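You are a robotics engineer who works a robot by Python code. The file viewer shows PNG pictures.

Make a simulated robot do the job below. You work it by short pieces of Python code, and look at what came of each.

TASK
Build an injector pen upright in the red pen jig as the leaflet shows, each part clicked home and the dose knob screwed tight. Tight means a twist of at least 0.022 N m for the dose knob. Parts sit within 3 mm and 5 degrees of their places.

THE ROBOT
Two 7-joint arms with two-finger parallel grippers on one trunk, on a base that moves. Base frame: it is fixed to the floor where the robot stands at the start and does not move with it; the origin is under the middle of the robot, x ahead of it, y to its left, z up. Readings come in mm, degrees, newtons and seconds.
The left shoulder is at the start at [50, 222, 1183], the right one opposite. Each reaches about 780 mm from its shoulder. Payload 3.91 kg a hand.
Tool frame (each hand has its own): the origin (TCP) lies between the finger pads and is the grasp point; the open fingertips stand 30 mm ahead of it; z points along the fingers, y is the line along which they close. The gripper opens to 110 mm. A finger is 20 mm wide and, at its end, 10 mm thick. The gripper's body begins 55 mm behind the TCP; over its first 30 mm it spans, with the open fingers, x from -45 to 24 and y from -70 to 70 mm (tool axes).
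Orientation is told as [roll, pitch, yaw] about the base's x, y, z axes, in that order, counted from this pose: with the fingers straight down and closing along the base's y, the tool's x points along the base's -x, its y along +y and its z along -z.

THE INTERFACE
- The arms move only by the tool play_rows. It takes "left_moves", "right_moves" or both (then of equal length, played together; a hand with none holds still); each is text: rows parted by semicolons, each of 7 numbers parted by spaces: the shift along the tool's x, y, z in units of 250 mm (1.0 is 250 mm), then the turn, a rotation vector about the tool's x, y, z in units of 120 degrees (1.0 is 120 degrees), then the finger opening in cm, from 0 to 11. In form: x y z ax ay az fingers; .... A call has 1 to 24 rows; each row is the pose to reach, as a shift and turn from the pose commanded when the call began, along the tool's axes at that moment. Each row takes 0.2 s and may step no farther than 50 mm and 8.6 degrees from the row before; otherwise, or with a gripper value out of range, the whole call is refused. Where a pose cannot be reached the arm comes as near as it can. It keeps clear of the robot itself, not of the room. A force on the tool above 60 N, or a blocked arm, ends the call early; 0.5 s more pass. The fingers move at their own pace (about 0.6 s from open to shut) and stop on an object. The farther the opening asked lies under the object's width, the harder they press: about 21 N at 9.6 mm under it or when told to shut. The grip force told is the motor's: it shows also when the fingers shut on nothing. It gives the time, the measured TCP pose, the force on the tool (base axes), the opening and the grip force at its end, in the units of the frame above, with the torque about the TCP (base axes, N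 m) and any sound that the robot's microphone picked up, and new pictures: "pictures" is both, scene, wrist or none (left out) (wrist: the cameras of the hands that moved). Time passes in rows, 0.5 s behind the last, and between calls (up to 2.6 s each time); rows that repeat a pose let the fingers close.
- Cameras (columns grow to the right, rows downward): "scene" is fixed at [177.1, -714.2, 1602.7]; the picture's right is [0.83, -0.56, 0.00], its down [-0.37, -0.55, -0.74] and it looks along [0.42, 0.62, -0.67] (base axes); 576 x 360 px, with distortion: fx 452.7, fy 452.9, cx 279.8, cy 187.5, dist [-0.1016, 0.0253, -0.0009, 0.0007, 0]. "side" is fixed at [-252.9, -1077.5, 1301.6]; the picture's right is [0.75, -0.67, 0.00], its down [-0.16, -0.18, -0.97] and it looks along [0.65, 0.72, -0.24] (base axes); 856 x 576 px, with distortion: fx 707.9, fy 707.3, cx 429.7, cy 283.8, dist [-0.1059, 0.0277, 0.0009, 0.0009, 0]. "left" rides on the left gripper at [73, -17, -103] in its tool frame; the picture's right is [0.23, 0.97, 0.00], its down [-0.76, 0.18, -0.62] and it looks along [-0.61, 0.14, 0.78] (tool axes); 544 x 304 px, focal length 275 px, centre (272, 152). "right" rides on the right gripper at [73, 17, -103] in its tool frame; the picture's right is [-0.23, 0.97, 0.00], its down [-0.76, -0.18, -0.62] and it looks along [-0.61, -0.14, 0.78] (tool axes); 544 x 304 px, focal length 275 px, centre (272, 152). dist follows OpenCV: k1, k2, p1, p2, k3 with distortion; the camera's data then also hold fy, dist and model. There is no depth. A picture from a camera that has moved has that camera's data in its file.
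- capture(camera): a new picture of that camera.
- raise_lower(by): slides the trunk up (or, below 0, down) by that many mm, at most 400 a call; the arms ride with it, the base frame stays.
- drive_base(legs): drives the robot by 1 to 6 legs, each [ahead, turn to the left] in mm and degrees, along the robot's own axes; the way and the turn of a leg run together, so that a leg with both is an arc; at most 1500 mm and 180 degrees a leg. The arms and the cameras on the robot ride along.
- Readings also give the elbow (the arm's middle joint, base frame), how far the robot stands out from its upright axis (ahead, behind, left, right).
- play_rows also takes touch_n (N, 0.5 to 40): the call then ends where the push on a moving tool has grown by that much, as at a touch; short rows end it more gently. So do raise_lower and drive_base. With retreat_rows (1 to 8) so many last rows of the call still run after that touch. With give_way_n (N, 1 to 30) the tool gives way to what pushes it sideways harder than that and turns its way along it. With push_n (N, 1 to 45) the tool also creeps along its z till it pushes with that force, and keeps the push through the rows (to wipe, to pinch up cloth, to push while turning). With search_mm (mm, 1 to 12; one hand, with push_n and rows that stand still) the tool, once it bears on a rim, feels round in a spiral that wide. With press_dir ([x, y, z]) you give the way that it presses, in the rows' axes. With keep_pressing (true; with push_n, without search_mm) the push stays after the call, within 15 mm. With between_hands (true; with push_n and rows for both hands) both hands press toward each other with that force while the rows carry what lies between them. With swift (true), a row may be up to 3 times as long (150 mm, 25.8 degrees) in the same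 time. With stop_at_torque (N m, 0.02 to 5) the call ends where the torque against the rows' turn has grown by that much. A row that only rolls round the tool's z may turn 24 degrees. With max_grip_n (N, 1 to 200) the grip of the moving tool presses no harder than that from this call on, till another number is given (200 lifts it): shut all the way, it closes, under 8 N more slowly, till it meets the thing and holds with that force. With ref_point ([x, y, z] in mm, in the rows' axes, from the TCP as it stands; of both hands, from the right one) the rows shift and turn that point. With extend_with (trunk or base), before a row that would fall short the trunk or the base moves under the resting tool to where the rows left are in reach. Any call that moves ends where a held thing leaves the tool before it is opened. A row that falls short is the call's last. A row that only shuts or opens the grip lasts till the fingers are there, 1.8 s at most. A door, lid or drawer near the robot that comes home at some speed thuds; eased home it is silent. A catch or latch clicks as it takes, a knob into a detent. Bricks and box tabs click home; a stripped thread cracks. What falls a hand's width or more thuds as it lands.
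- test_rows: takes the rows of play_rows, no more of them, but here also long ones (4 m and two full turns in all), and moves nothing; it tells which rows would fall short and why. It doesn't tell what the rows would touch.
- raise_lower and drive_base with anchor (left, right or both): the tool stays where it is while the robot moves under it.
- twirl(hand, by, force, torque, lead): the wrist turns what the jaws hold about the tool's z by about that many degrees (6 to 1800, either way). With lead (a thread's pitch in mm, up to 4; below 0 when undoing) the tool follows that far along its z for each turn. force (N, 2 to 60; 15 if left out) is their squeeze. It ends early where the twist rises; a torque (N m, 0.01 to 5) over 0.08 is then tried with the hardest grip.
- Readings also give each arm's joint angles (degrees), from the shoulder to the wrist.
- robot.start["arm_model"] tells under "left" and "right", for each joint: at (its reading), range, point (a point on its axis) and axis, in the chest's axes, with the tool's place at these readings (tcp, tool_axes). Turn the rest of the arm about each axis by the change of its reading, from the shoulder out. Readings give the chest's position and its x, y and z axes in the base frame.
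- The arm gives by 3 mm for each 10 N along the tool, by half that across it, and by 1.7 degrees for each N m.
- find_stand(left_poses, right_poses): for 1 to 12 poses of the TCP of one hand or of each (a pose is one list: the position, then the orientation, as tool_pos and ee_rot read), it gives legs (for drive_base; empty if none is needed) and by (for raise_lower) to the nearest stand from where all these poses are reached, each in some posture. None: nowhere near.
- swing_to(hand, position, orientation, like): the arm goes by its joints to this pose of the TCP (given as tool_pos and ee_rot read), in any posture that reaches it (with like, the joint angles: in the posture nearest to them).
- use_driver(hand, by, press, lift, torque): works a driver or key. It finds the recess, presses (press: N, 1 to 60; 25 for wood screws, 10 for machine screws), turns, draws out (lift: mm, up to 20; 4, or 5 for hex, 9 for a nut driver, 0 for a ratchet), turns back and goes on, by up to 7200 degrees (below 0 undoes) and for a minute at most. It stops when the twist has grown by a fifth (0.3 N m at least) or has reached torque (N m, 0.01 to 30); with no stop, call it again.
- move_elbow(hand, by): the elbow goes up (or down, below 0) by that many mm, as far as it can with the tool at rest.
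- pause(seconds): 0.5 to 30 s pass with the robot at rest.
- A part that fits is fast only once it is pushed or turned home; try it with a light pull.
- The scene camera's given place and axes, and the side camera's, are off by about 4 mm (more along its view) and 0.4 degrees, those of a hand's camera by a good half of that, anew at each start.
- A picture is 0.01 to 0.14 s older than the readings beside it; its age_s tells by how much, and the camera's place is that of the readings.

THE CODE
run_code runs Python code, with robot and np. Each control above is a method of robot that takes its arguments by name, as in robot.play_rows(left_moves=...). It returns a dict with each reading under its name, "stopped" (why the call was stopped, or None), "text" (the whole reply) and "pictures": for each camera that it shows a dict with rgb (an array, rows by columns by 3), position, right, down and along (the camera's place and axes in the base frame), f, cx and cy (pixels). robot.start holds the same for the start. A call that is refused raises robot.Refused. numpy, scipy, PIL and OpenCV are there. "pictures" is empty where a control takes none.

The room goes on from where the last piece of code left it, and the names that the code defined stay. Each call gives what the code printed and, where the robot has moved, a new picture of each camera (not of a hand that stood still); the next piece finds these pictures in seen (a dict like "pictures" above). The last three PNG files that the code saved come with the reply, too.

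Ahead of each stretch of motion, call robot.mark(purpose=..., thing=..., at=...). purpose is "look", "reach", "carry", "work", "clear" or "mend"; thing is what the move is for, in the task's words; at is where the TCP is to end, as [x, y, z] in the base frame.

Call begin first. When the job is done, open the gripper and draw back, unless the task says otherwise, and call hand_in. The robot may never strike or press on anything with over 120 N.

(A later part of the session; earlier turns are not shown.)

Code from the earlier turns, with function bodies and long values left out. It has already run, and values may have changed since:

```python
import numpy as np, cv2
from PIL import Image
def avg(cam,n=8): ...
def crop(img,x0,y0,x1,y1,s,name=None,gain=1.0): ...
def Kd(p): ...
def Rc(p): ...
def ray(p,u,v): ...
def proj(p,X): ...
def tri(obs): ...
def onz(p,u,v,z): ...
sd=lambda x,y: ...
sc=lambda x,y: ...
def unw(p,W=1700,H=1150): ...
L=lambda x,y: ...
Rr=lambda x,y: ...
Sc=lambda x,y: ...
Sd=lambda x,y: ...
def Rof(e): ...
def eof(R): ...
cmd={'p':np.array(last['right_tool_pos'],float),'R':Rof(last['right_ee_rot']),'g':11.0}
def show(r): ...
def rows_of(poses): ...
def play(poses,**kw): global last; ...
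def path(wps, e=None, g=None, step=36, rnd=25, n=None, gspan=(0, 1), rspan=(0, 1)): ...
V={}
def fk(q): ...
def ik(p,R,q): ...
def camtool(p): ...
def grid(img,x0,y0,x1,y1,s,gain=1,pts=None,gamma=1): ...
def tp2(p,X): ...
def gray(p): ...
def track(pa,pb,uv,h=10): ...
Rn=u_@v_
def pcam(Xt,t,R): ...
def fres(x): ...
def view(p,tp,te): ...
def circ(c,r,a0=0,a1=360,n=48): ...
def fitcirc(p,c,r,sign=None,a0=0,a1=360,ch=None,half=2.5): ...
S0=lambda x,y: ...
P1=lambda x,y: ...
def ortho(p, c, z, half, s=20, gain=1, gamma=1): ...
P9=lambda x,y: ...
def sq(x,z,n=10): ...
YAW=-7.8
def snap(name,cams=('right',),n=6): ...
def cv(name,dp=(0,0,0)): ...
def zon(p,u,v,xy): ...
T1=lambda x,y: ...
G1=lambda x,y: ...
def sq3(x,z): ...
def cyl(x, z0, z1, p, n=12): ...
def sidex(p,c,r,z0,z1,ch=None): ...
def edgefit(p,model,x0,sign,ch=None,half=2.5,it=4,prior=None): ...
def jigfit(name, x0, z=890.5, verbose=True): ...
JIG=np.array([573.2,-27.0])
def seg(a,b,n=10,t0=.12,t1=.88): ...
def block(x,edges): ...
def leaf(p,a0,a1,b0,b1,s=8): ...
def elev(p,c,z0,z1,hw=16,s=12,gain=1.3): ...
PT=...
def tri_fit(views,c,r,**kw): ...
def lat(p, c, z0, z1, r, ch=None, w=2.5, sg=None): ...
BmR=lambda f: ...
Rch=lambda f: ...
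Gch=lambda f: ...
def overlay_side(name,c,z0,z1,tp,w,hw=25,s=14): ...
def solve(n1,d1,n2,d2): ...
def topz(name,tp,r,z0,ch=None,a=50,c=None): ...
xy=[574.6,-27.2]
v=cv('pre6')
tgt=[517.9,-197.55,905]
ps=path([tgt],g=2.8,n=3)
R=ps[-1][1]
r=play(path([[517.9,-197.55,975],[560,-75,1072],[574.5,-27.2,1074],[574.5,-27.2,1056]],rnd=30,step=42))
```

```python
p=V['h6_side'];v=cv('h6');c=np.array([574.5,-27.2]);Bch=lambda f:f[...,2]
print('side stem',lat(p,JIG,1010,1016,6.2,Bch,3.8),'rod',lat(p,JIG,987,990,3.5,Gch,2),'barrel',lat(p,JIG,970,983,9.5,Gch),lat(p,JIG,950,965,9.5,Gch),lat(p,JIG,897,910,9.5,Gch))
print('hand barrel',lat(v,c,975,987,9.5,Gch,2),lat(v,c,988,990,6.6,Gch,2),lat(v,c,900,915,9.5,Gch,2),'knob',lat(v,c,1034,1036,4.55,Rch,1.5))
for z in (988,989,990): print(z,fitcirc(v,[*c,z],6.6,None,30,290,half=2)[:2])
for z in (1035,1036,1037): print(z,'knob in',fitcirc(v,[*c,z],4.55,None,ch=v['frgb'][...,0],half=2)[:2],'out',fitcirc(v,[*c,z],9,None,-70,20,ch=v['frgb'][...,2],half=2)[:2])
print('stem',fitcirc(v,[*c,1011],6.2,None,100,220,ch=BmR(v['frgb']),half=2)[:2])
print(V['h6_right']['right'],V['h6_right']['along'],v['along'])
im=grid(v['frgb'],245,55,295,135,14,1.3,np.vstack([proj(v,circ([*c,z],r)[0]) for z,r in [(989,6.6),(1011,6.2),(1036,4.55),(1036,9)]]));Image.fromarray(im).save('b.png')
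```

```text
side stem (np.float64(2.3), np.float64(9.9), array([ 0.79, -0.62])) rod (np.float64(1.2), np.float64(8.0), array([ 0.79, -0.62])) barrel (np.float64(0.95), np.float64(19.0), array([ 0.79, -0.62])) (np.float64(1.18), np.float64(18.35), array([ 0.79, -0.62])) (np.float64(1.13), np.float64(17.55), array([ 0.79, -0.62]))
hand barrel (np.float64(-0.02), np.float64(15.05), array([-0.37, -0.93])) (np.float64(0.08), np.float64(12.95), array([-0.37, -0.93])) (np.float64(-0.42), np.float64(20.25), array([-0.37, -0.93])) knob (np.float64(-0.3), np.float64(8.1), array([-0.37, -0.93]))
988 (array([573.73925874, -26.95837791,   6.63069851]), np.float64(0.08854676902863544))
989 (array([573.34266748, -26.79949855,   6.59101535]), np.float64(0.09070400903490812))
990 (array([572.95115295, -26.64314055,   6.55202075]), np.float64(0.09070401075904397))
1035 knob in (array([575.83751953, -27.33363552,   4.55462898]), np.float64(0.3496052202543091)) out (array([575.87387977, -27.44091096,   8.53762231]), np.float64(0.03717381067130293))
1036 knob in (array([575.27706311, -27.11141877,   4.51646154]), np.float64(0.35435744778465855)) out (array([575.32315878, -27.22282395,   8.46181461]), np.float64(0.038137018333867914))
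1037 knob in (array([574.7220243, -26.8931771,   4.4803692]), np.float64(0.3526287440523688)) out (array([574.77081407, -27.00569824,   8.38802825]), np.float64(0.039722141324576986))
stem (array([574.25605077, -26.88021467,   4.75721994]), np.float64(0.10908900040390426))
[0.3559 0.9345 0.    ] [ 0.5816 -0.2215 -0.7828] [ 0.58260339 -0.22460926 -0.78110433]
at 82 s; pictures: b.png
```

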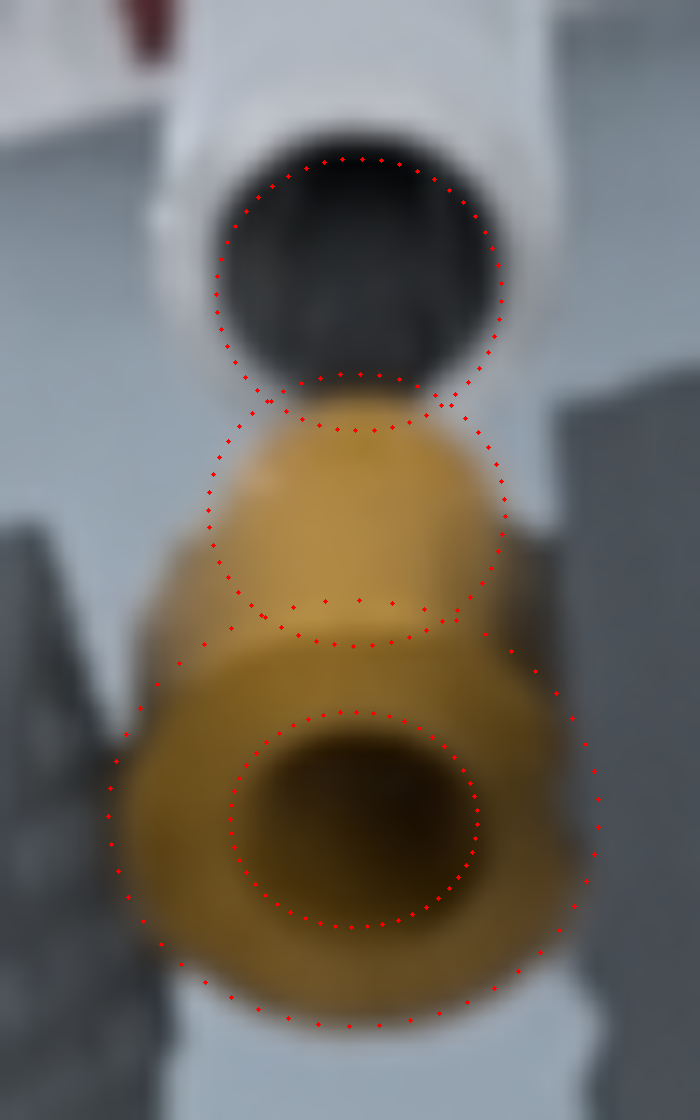

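```python
robot.mark(purpose='carry',thing='dose knob',at=[572.7,-26.9,1030])
xy=[572.7,-26.9];R=cmd['R']
ps=[(np.array([*xy,z]),R,0) for z in [1052,1047,1043.5,1040.5,1037.5,1035,1033,1031,1029,1027,1025,1023,1021]]
r=play(ps,touch_n=3)
snap('i6',('right','side'))
tp=jigfit('i6',[573,-27,r['right_tool_pos'][2]])
crop(V['i6_right']['frgb'],220,20,320,145,8,'a.png',1.4);
Image.fromarray(elev(V['i6_side'],JIG,960,1030,30,12)).save('b.png')
```

```text
{'clock': 84.6, 'stopped': "stopped in row 10 (right hand): the force on the tool changed by as much as was asked; the commanded pose now lies on the row's line, as far along as the tool got", 'right_tool_pos': [573.2, -26.2, 1032.0], 'right_ee_rot': [-0.1, 0.1, -7.7], 'right_force': [-0.4, 0.6, 1.0], 'right_moment': [0.01, 0.03, 0.0], 'right_grip_width': 17.4, 'right_finger_force': 21.2}
   ["right joints allow a turn about the tool's z of: [300.0, -60.0]", "stopped in row 10 (right hand): the force on the tool changed by as much as was asked; the commanded pose now lies on the row's line, as far along as the tool got"]  J [-38.7, 132.3, 21.7, 95.7, -57.5, 65.3, -115.7] chest [-1.1, 1.0, 1184.7]
i6 tool rel. jig [ 572.26  -27.08 1033.02] yaw -8.0 rms 0.08 40
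at 85 s; pictures: scene, right, side, a.png, b.png
```

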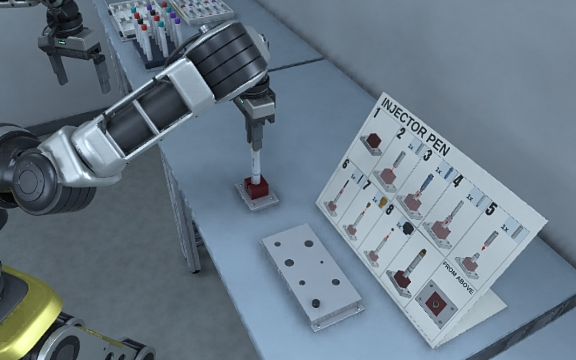

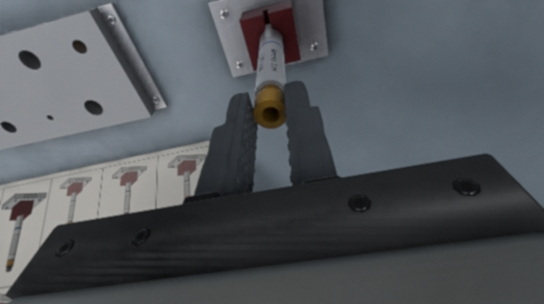

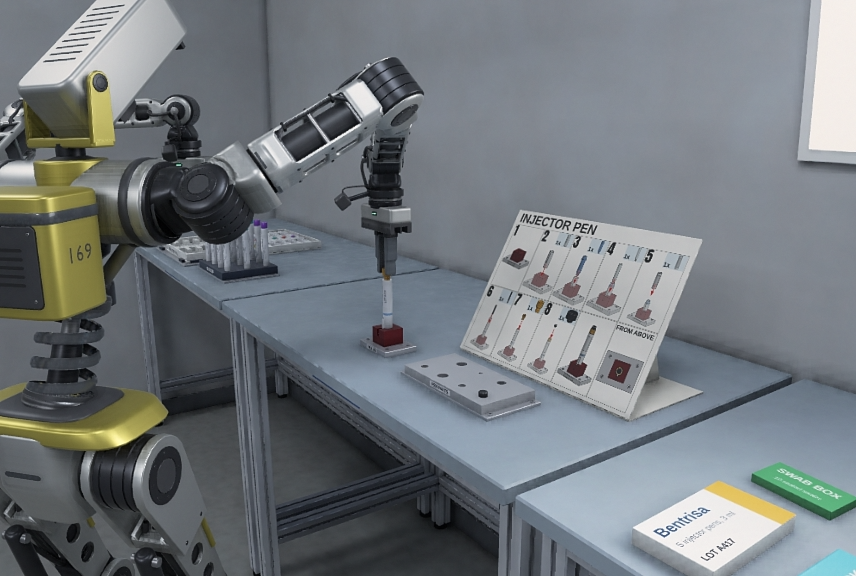

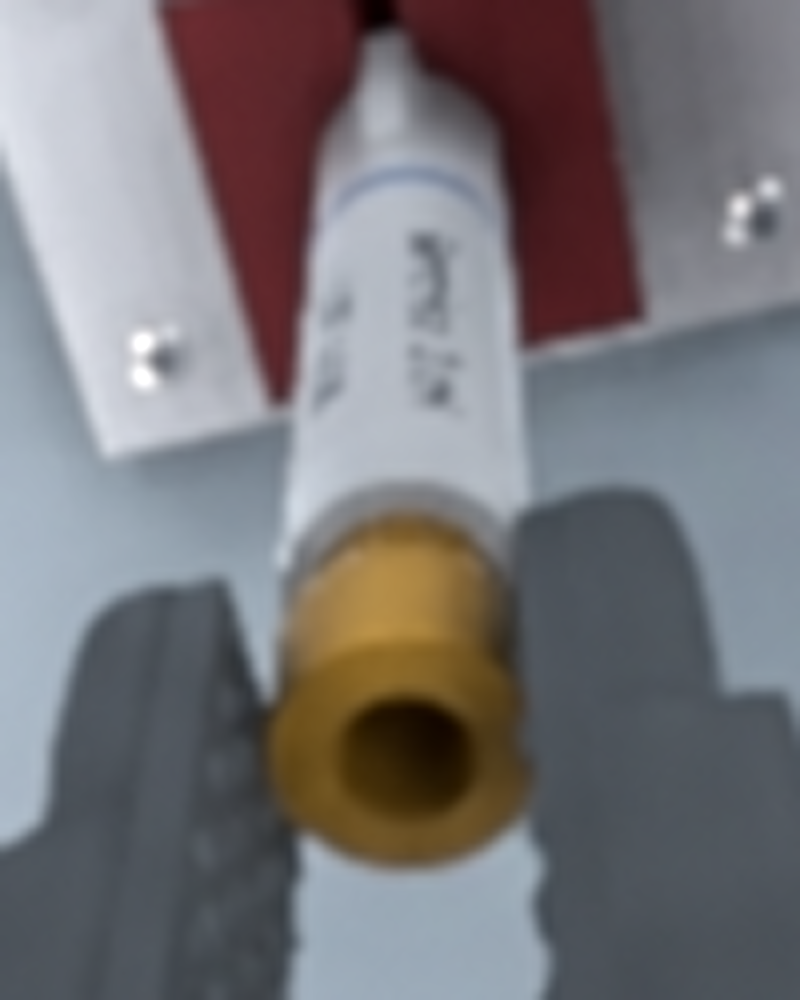

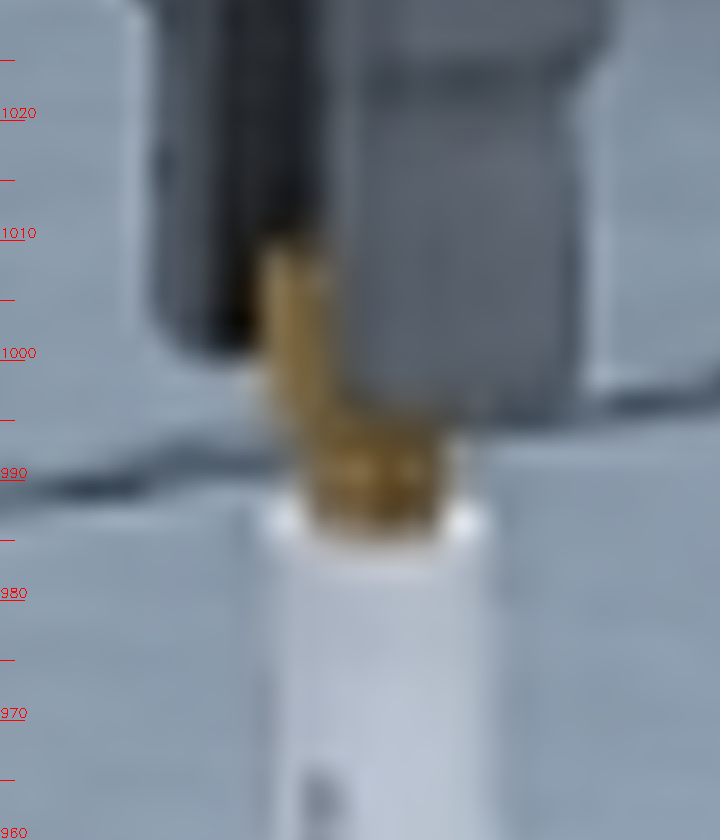

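```python
angs=[8,24,44,66,88,110,132,154,176,198,220,242,258,270]
rows='; '.join('0 0 0 0 0 %.5f 0'%(a/120) for a in angs)
print(robot.test_rows(right_moves=rows)['text'])
robot.mark(purpose='work',thing='dose knob',at=[572.8,-26.9,1030])
try:
    r=robot.play_rows(right_moves=rows,push_n=3,stop_at_torque=0.05,max_grip_n=8,ref_point=[-0.5,0,0],pictures='none')
except robot.Refused as e:
    print('refused',e); r=robot.play_rows(right_moves=rows,push_n=3,stop_at_torque=0.05,max_grip_n=8,pictures='none')
last=r; show(r); cmd.update(p=np.array(r['right_tool_pos'],float),R=Rof(r['right_ee_rot']))
snap('t6',('right','side'))
crop(V['t6_right']['frgb'],220,20,320,145,8,'a.png',1.4);
Image.fromarray(np.hstack([elev(V[k+'_side'],JIG,960,1030,30,12) for k in('i6','t6')])).save('b.png')
```

```text
every row is in reach
{'clock': 88.0, 'stopped': None, 'right_tool_pos': [572.7, -27.2, 1029.5], 'right_ee_rot': [-0.3, 0.0, 82.3], 'right_force': [0.8, -0.2, 2.6], 'right_moment': [-0.01, -0.01, 0.03], 'right_grip_width': 17.9, 'right_finger_force': 9.2}
   ["right joints allow a turn about the tool's z of: [30.0, -330.0]"]  J [-34.2, 147.8, 3.5, 96.2, -36.8, 52.5, 141.8] chest [-1.2, 1.0, 1184.7]
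at 88 s; pictures: scene, right, side, a.png, b.png
```

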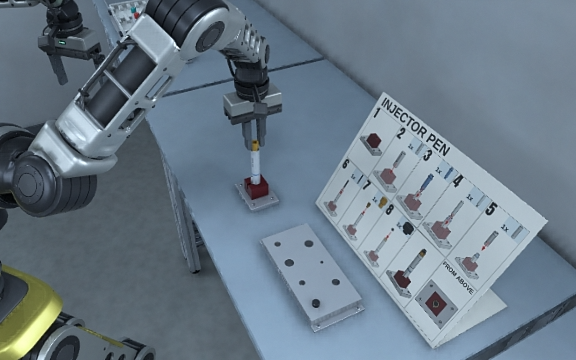

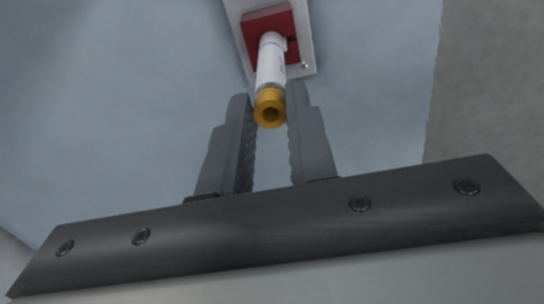

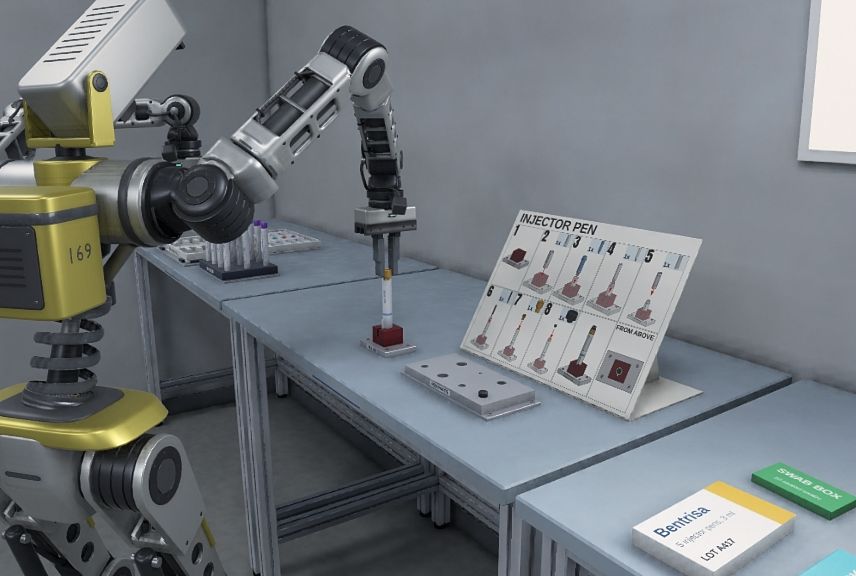

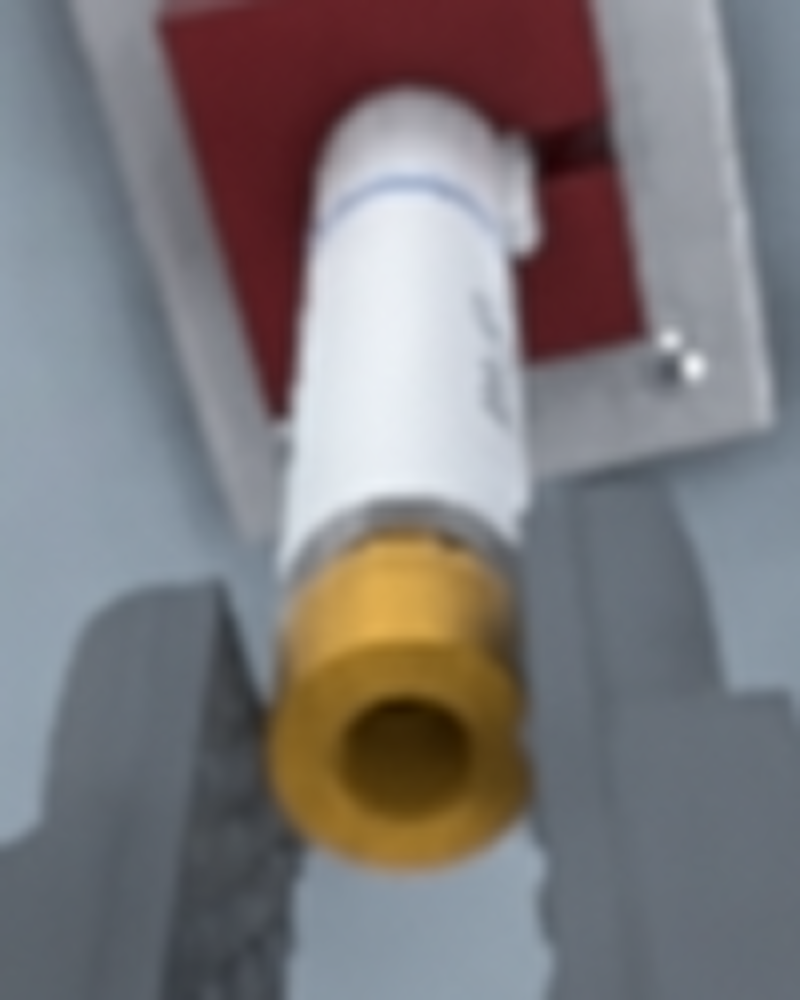

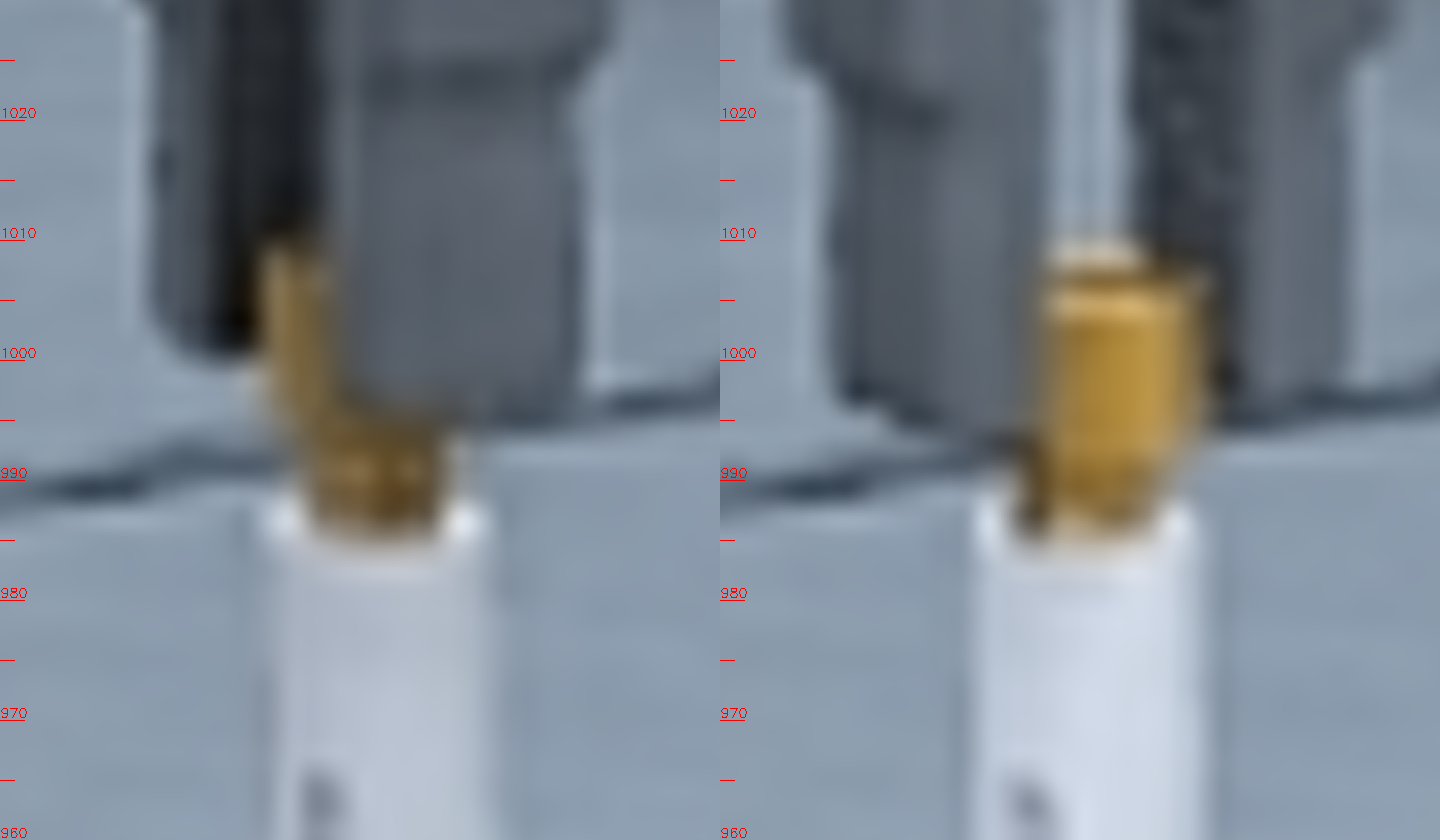

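```python
robot.mark(purpose='work',thing='dose knob',at=[572.8,-26.9,1022.5])
r=robot.twirl(hand='right',by=1100,force=5,torque=0.032,lead=3); last=r; show(r)
cmd.update(p=np.array(r['right_tool_pos'],float),R=Rof(r['right_ee_rot']),g=r['right_grip_width']/10)
snap('t6b',('right','side'))
crop(V['t6b_right']['frgb'],220,20,320,145,8,'a.png',1.4);
Image.fromarray(np.hstack([elev(V[k+'_side'],JIG,960,1030,30,12) for k in('t6','t6b')])).save('b.png')
```

```text
{'clock': 145.3, 'stopped': 'the twist at the wrist rose to the torque asked for', 'right_tool_pos': [572.8, -27.7, 1024.5], 'right_ee_rot': [-0.4, -0.1, -147.4], 'right_force': [0.2, -0.5, 0.0], 'right_moment': [0.02, -0.01, -0.03], 'right_grip_width': 29.7, 'right_finger_force': 0.0}
   ['fingers rolled: 817.0', 'strokes: 7', 'stopped: the twist at the wrist rose to the torque asked for']  J [-39.6, 131.9, 21.6, 95.9, -57.8, 64.4, 24.1] chest [-1.0, 1.0, 1184.7]
at 145 s; pictures: scene, right, side, a.png, b.png
```

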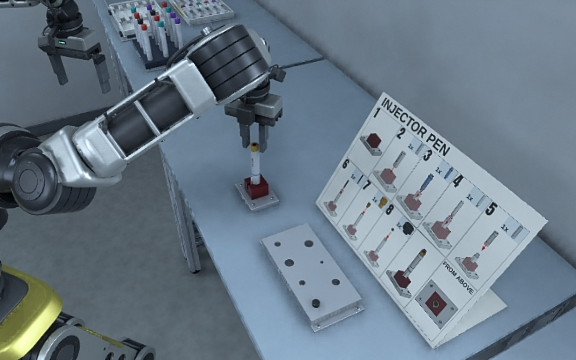

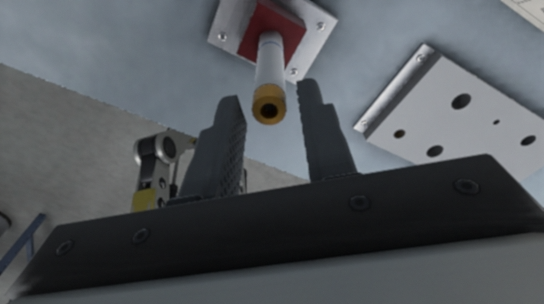

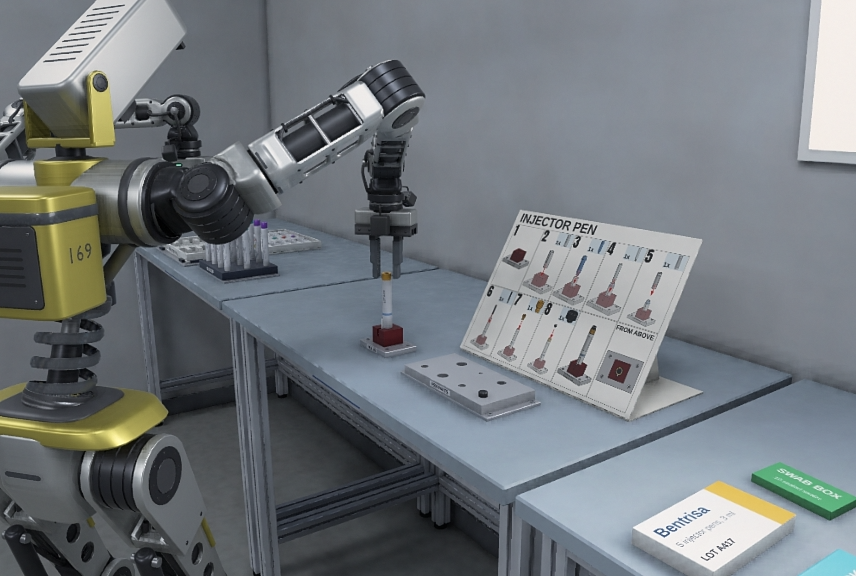

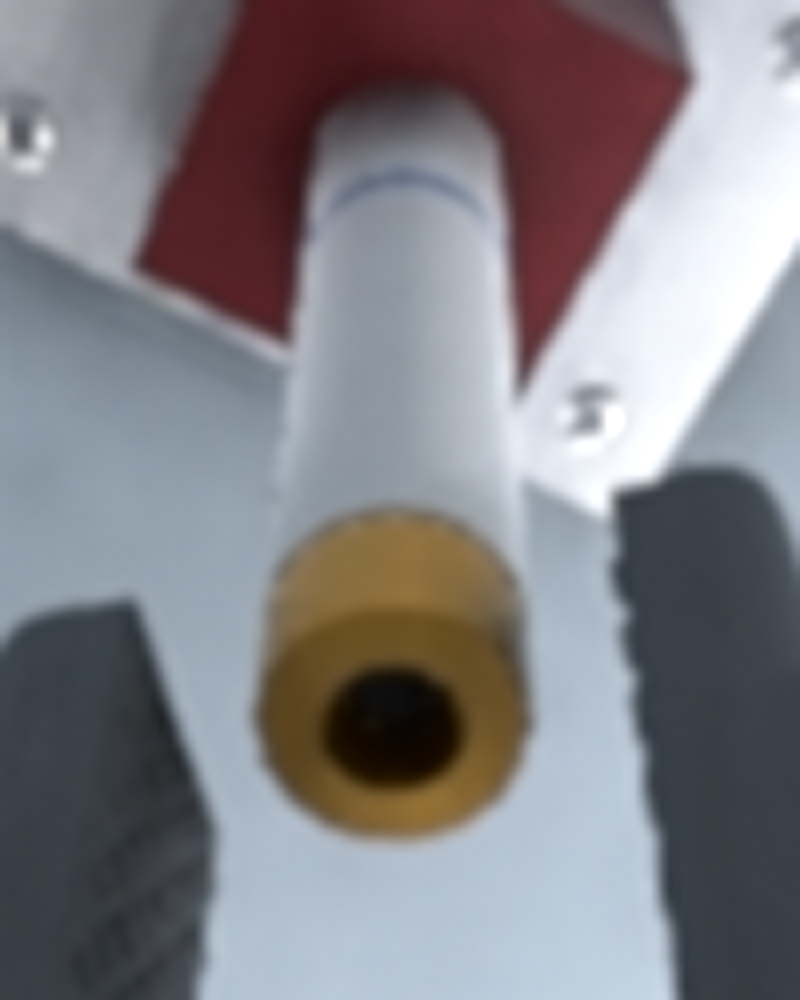

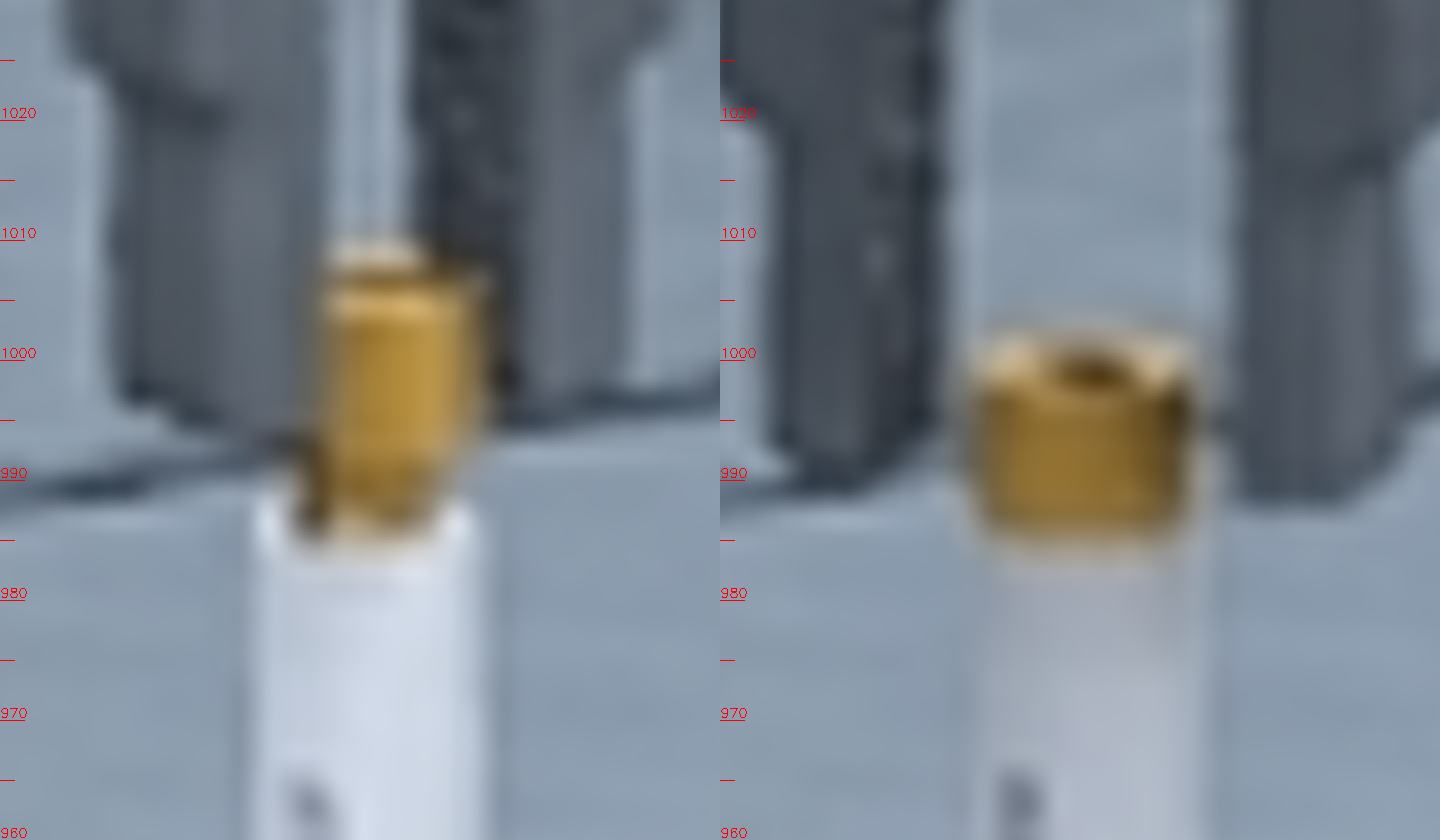

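```python
Y2=-147.4
cmd.update(p=np.array([573.0,-27.5,1024.5]),R=Rof([-0.3,-0.05,Y2]),g=3.0)
ps=path([[573.0,-27.5,1058],[496,-361.2,975],[496,-361.2,922.5]],e=[0,0,Y2],rnd=22,step=44,g=2.6,gspan=(.5,.55))
print(robot.test_rows(right_moves=rows_of(ps))['text'],len(ps)); print(np.array([p[0] for p in ps[:6]]).round())
robot.mark(purpose='reach',thing='black button',at=[496,-361.2,922.5])
r=play(ps,max_grip_n=200)
snap('pre7',('right','side'))
crop(V['pre7_right']['frgb'],220,40,320,140,8,'a.png',1.2);
Image.fromarray(np.hstack([elev(V['pre7_side'],PT['btn'],860,920,30,12),elev(V['pre7_side'],JIG,950,1010,25,12)])).save('c.png')
```

```text
every row is in reach 15
[[ 573.  -28. 1030.]
 [ 573.  -28. 1045.]
 [ 569.  -46. 1053.]
 [ 562.  -75. 1046.]
 [ 554. -108. 1038.]
 [ 546. -146. 1029.]]
{'clock': 148.6, 'stopped': None, 'right_tool_pos': [494.3, -360.4, 923.3], 'right_ee_rot': [-0.3, -0.4, -147.4], 'right_force': [-0.2, 1.1, 0.7], 'right_moment': [0.04, 0.0, 0.01], 'right_grip_width': 26.4, 'right_finger_force': 0.1}
   ["right joints allow a turn about the tool's z of: [280.0, -160.0]"]  J [29.1, 119.7, -73.5, 103.6, -67.3, 48.0, -17.1] chest [-0.8, 1.0, 1184.7]
at 149 s; pictures: scene, right, side, a.png, c.png
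```

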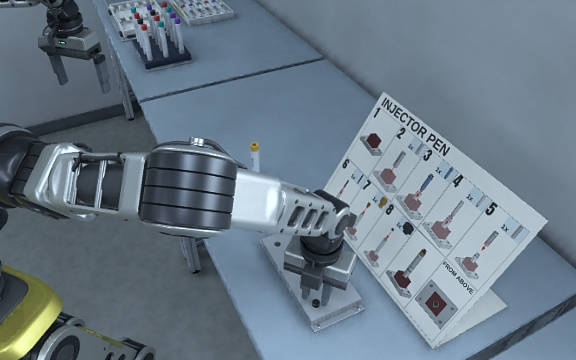

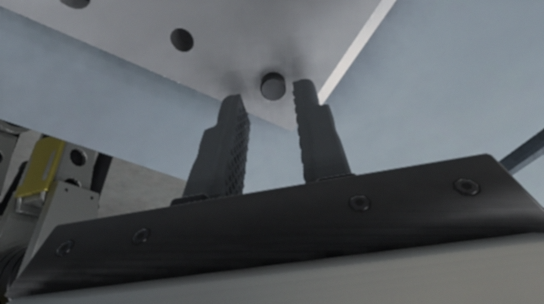

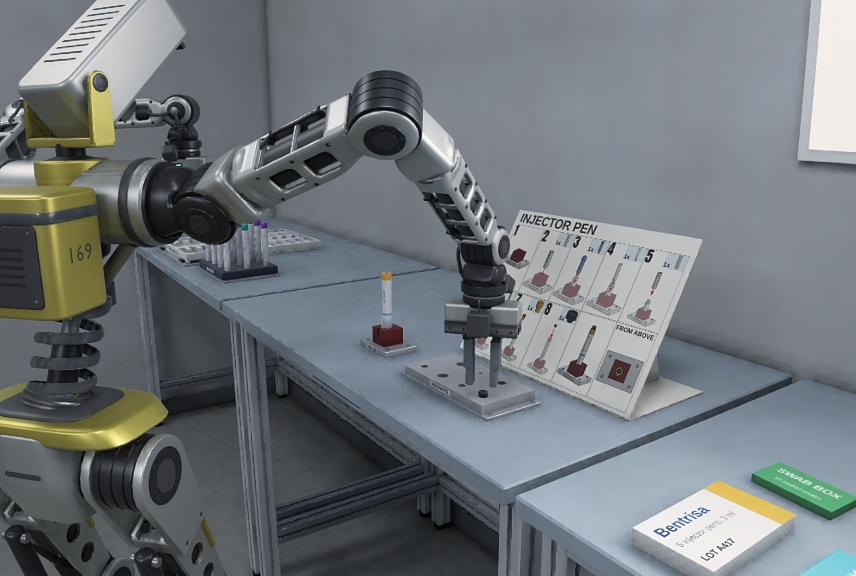

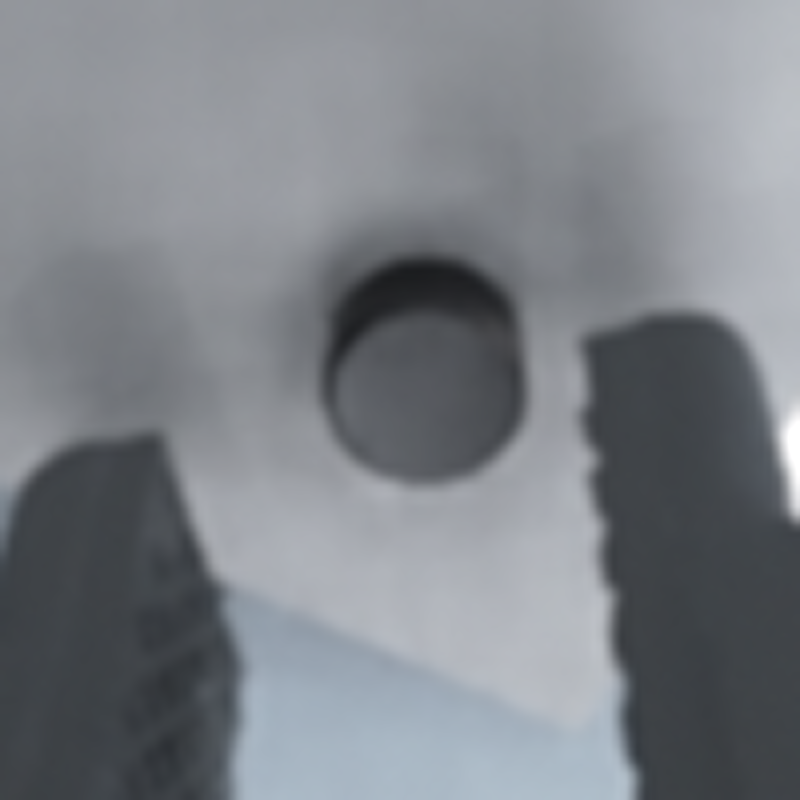

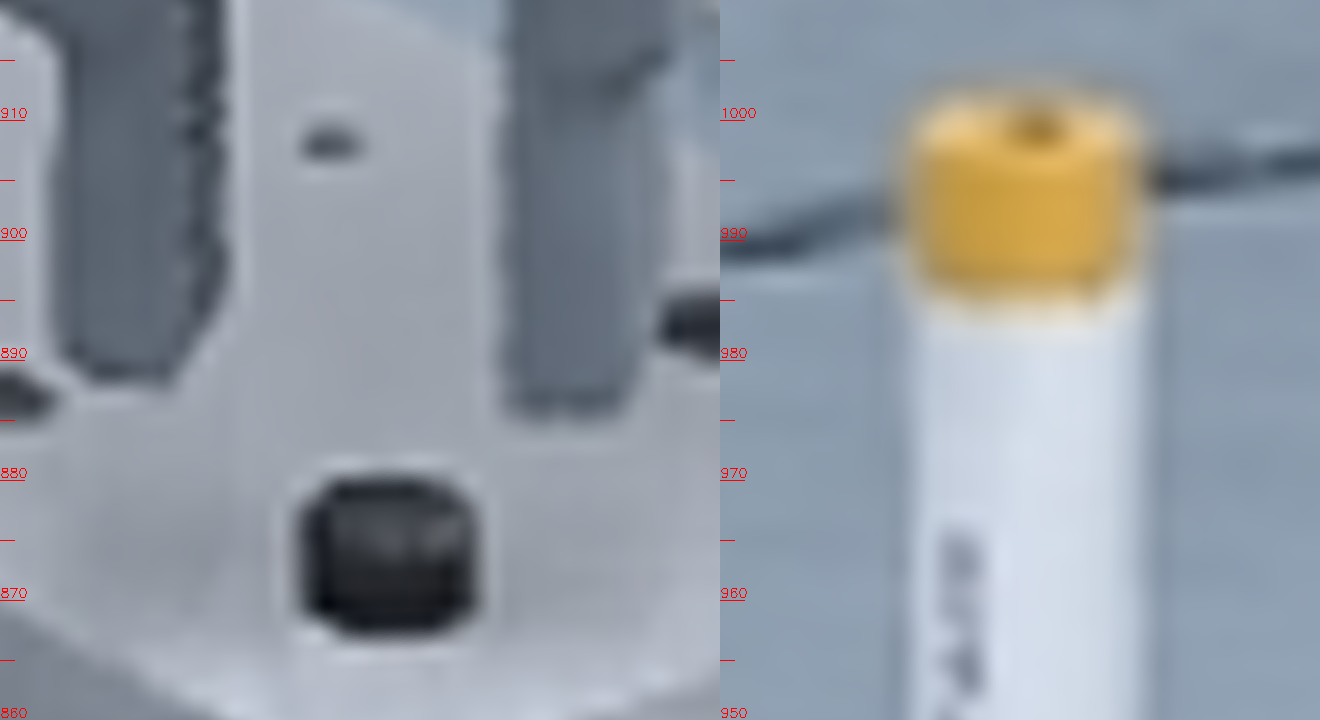

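```python
v=cv('pre7');q=V['pre7_right']
def tilt(q): return eof(Rc(q).T@Rn).round(2)
print(tilt(q),q['te'],tilt(V['t6b_right']),V['t6b_right']['te'])
for z in (879,880,881):
    c=onz(v,220+426/8-.5,40+390/8-.5,z); print(z,'top',fitcirc(v,c,7.3,None,-150-100,-150+70,None,1.5)[:2])
for z in (871,872,873):
    c=onz(v,220+426/8-.5,40+345/8-.5,z); print(z,'foot',fitcirc(v,c,7.3,None,-50,80,None,1.5)[:2])
p=V['pre7_side'];print(lat(p,PT['btn'],872,875,7.3,Gch,3.5),lat(p,PT['btn'],897,903,12,Gch,4))
```

```text
[  -0.19   -0.42 -147.38] [  -0.3   -0.4 -147.4] [  -0.43   -0.18 -147.44] [-4.000e-01 -1.000e-01 -1.474e+02]
879 top (array([ 498.72632123, -361.81463151,    7.3999017 ]), np.float64(0.07459260406934294))
880 top (array([ 499.17695967, -361.65107121,    7.34756429]), np.float64(0.07356470651676757))
881 top (array([ 499.63110539, -361.48690097,    7.29647809]), np.float64(0.07665658561808521))
871 foot (array([ 498.24770143, -362.1395085 ,    7.35101306]), np.float64(0.05726511562064092))
872 foot (array([ 498.68013311, -361.98192163,    7.30446243]), np.float64(0.05726511615820258))
873 foot (array([ 499.10729708, -361.82809451,    7.26122893]), np.float64(0.05485376136050171))
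(np.float64(2.35), np.float64(14.9), array([ 0.69, -0.72])) (np.float64(0.25), np.float64(22.5), array([ 0.69, -0.72]))
at 149 s; pictures: none, as the robot has not moved
```

```python
tgt=[498.9,-361.8,903.5]
robot.mark(purpose='reach',thing='black button',at=tgt)
ps=path([[498.6,-361.7,912],tgt],n=4); R=ps[-1][1]
r=play(ps+[(np.array(tgt),R,0.0)],max_grip_n=200)
snap('g7',('right','side'))
assert 12<r['right_grip_width']<15.5 and np.linalg.norm(r['right_force'])<6
robot.mark(purpose='carry',thing='black button',at=[573.6,-27.3,1047])
r=play(path([[498.9,-361.8,960],[560,-85,1062],[573.6,-27.3,1064],[573.6,-27.3,1047]],rnd=30,step=44))
snap('h7',('right','side'))
crop(V['h7_right']['frgb'],225,45,315,135,10,'a.png',1.4);
Image.fromarray(elev(V['h7_side'],JIG,975,1035,30,14)).save('b.png')
```

```text
{'clock': 150.2, 'stopped': None, 'right_tool_pos': [497.8, -361.9, 904.3], 'right_ee_rot': [-0.6, 0.0, -147.5], 'right_force': [-0.8, 1.2, -0.3], 'right_moment': [0.03, 0.1, -0.04], 'right_grip_width': 13.8, 'right_finger_force': 21.1}
   ["right joints allow a turn about the tool's z of: [280.0, -160.0]"]  J [28.6, 117.0, -75.1, 101.7, -67.8, 45.7, -17.4] chest [-1.0, 1.1, 1184.7]
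{'clock': 153.7, 'stopped': None, 'right_tool_pos': [573.8, -28.5, 1046.6], 'right_ee_rot': [-0.1, -0.1, -147.4], 'right_force': [-0.4, -1.5, -0.6], 'right_moment': [-0.01, 0.0, -0.01], 'right_grip_width': 13.8, 'right_finger_force': 20.9}
   ["right joints allow a turn about the tool's z of: [160.0, -200.0]"]  J [-38.0, 130.4, 24.6, 95.3, -58.9, 69.2, 24.7] chest [-0.5, 0.8, 1185.0]
at 154 s; pictures: scene, right, side, a.png, b.png
```

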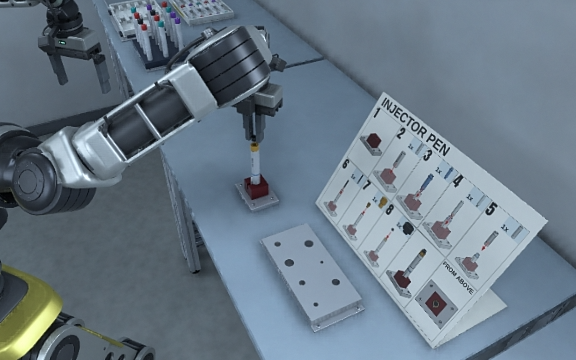

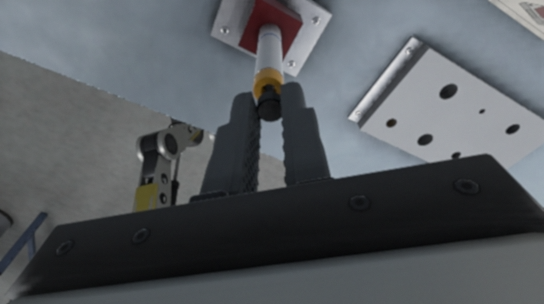

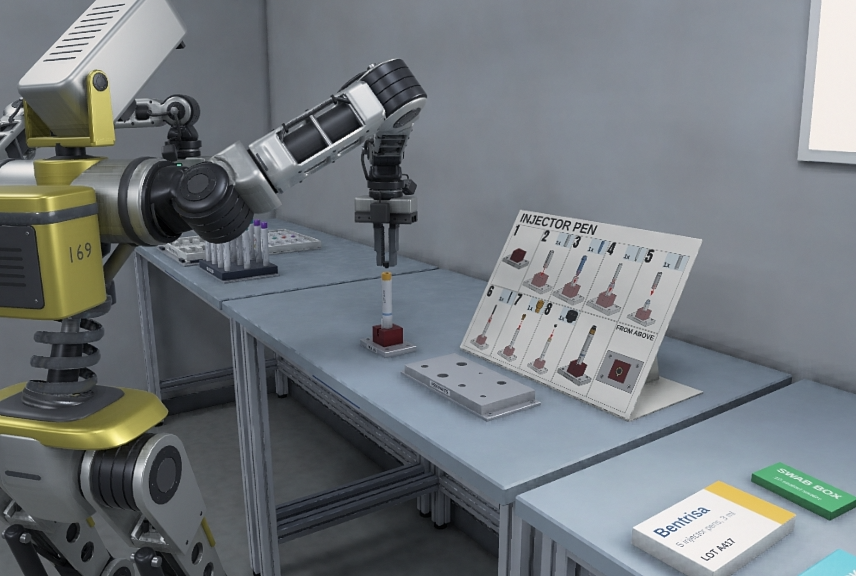

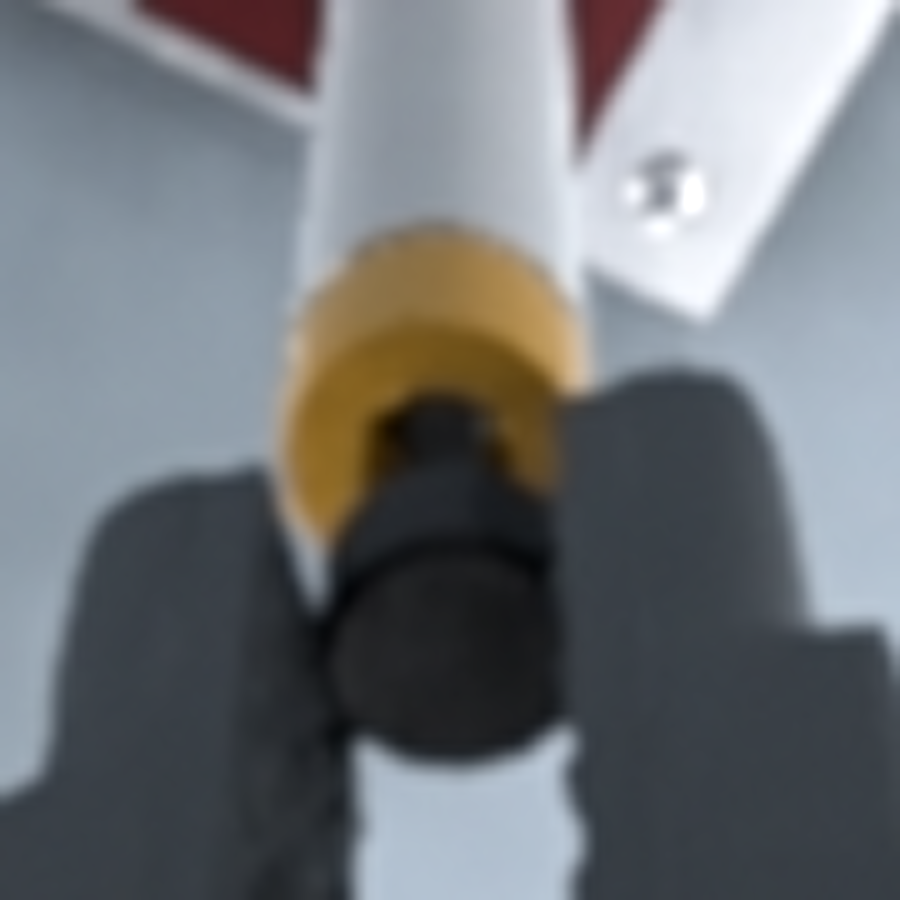

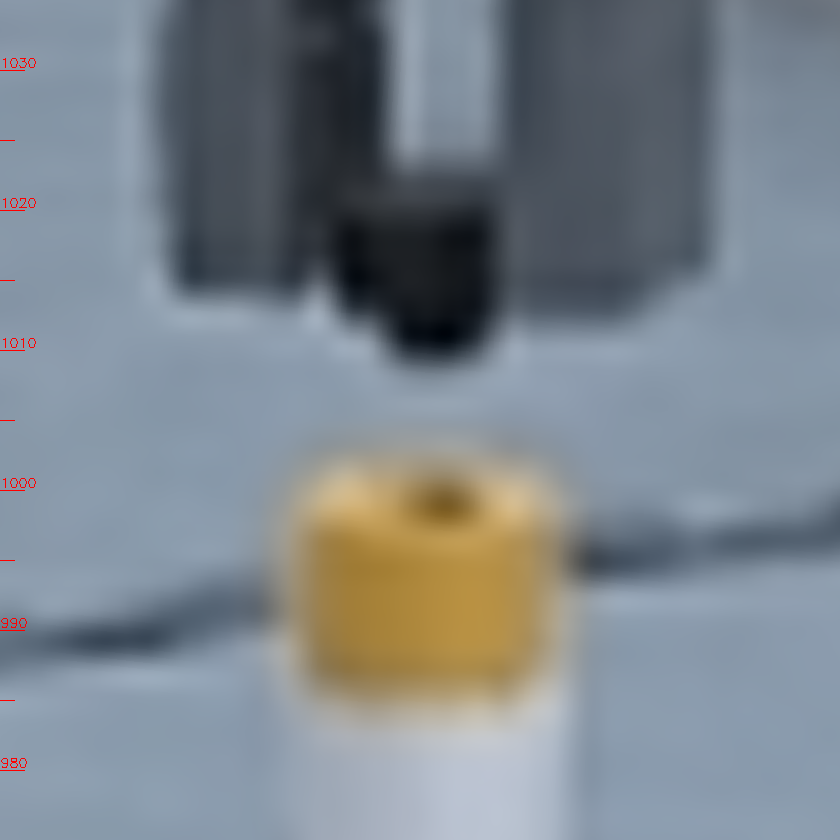

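```python
p=V['h7_side'];v=cv('h7');c=np.array([573.6,-27.3]);print(tilt(V['h7_right']))
print('side stem',lat(p,JIG,1010.5,1011.5,4,Gch,2),'knob',lat(p,JIG,988,996,9,Bch),lat(p,JIG,988,996,9,BmR),'barrel',lat(p,JIG,970,982,9.5,Gch))
for z in (1000.3,1001.3,1002.3):
    print(z,'top',fitcirc(v,[*onz(v,225+432/10-.5,45+452/10-.5,z)],9,None,-60,70,v['frgb'][...,0],half=1.5)[:2],'foot',fitcirc(v,[*onz(v,225+435/10-.5,45+360/10-.5,z-12.5)],9,None,-45,80,BmR(v['frgb']),half=2)[:2])
for z in (1022.3,1023.3,1024.3):
    print(z,'btn',fitcirc(v,[*c,z],7.35,None,150,245,None,half=2)[:2],edgefit(v,lambda x:circ([x[0],x[1],z],7.35,150,245),c,None,half=2)[:2])
print('hand knob',lat(v,c,991,1000,9,BmR,2.2),lat(v,c,960,985,9.5,Gch,2.2))
im=grid(v['frgb'],245,60,295,130,16,1.4,np.vstack([proj(v,circ([*c,z],r)[0]) for z,r in [(1001.3,9),(1001.3,4.5),(1023.3,7.35),(1015.7,7.35)]]));Image.fromarray(im).save('b.png')
```

```text
[-1.8000e-01 -2.0000e-02 -1.4748e+02]
side stem (np.float64(1.3), np.float64(7.3), array([ 0.79, -0.62])) knob (np.float64(0.23), np.float64(16.85), array([ 0.79, -0.62])) (np.float64(0.23), np.float64(17.95), array([ 0.79, -0.62])) barrel (np.float64(0.85), np.float64(19.2), array([ 0.79, -0.62]))
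1000.3 top (array([572.34939466, -26.31294214,   8.95348192]), np.float64(0.24086300133115246)) foot (array([572.92591023, -26.36406502,   8.79525641]), np.float64(0.07278841461537823))
1001.3 top (array([572.81739453, -26.16106048,   8.89772244]), np.float64(0.23906973325260722)) foot (array([573.35842575, -26.22398946,   8.73859544]), np.float64(0.07241245993920646))
1002.3 top (array([567.96943412, -25.58114237,  13.98440718]), np.float64(0.5113651208612741)) foot (array([573.79135563, -26.08529686,   8.68351082]), np.float64(0.07278841539245814))
1022.3 btn (array([573.13425802, -27.56693466,   7.25200608]), np.float64(0.3164622572378239)) (array([573.23447546, -27.53410539]), np.float64(0.28027379792354795))
1023.3 btn (array([573.67854568, -27.38272342,   7.1925468 ]), np.float64(0.31960594037539164)) (array([573.84019073, -27.32054611]), np.float64(0.2586861045296699))
1024.3 btn (array([574.23732715, -27.19926023,   7.14922217]), np.float64(0.2861225862451622)) (array([574.46700093, -27.15139738]), np.float64(0.21598001536868086))
hand knob (np.float64(1.7), np.float64(17.1), array([-0.32,  0.95])) (np.float64(1.13), np.float64(19.45), array([-0.32,  0.95]))
at 154 s; pictures: b.png
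```

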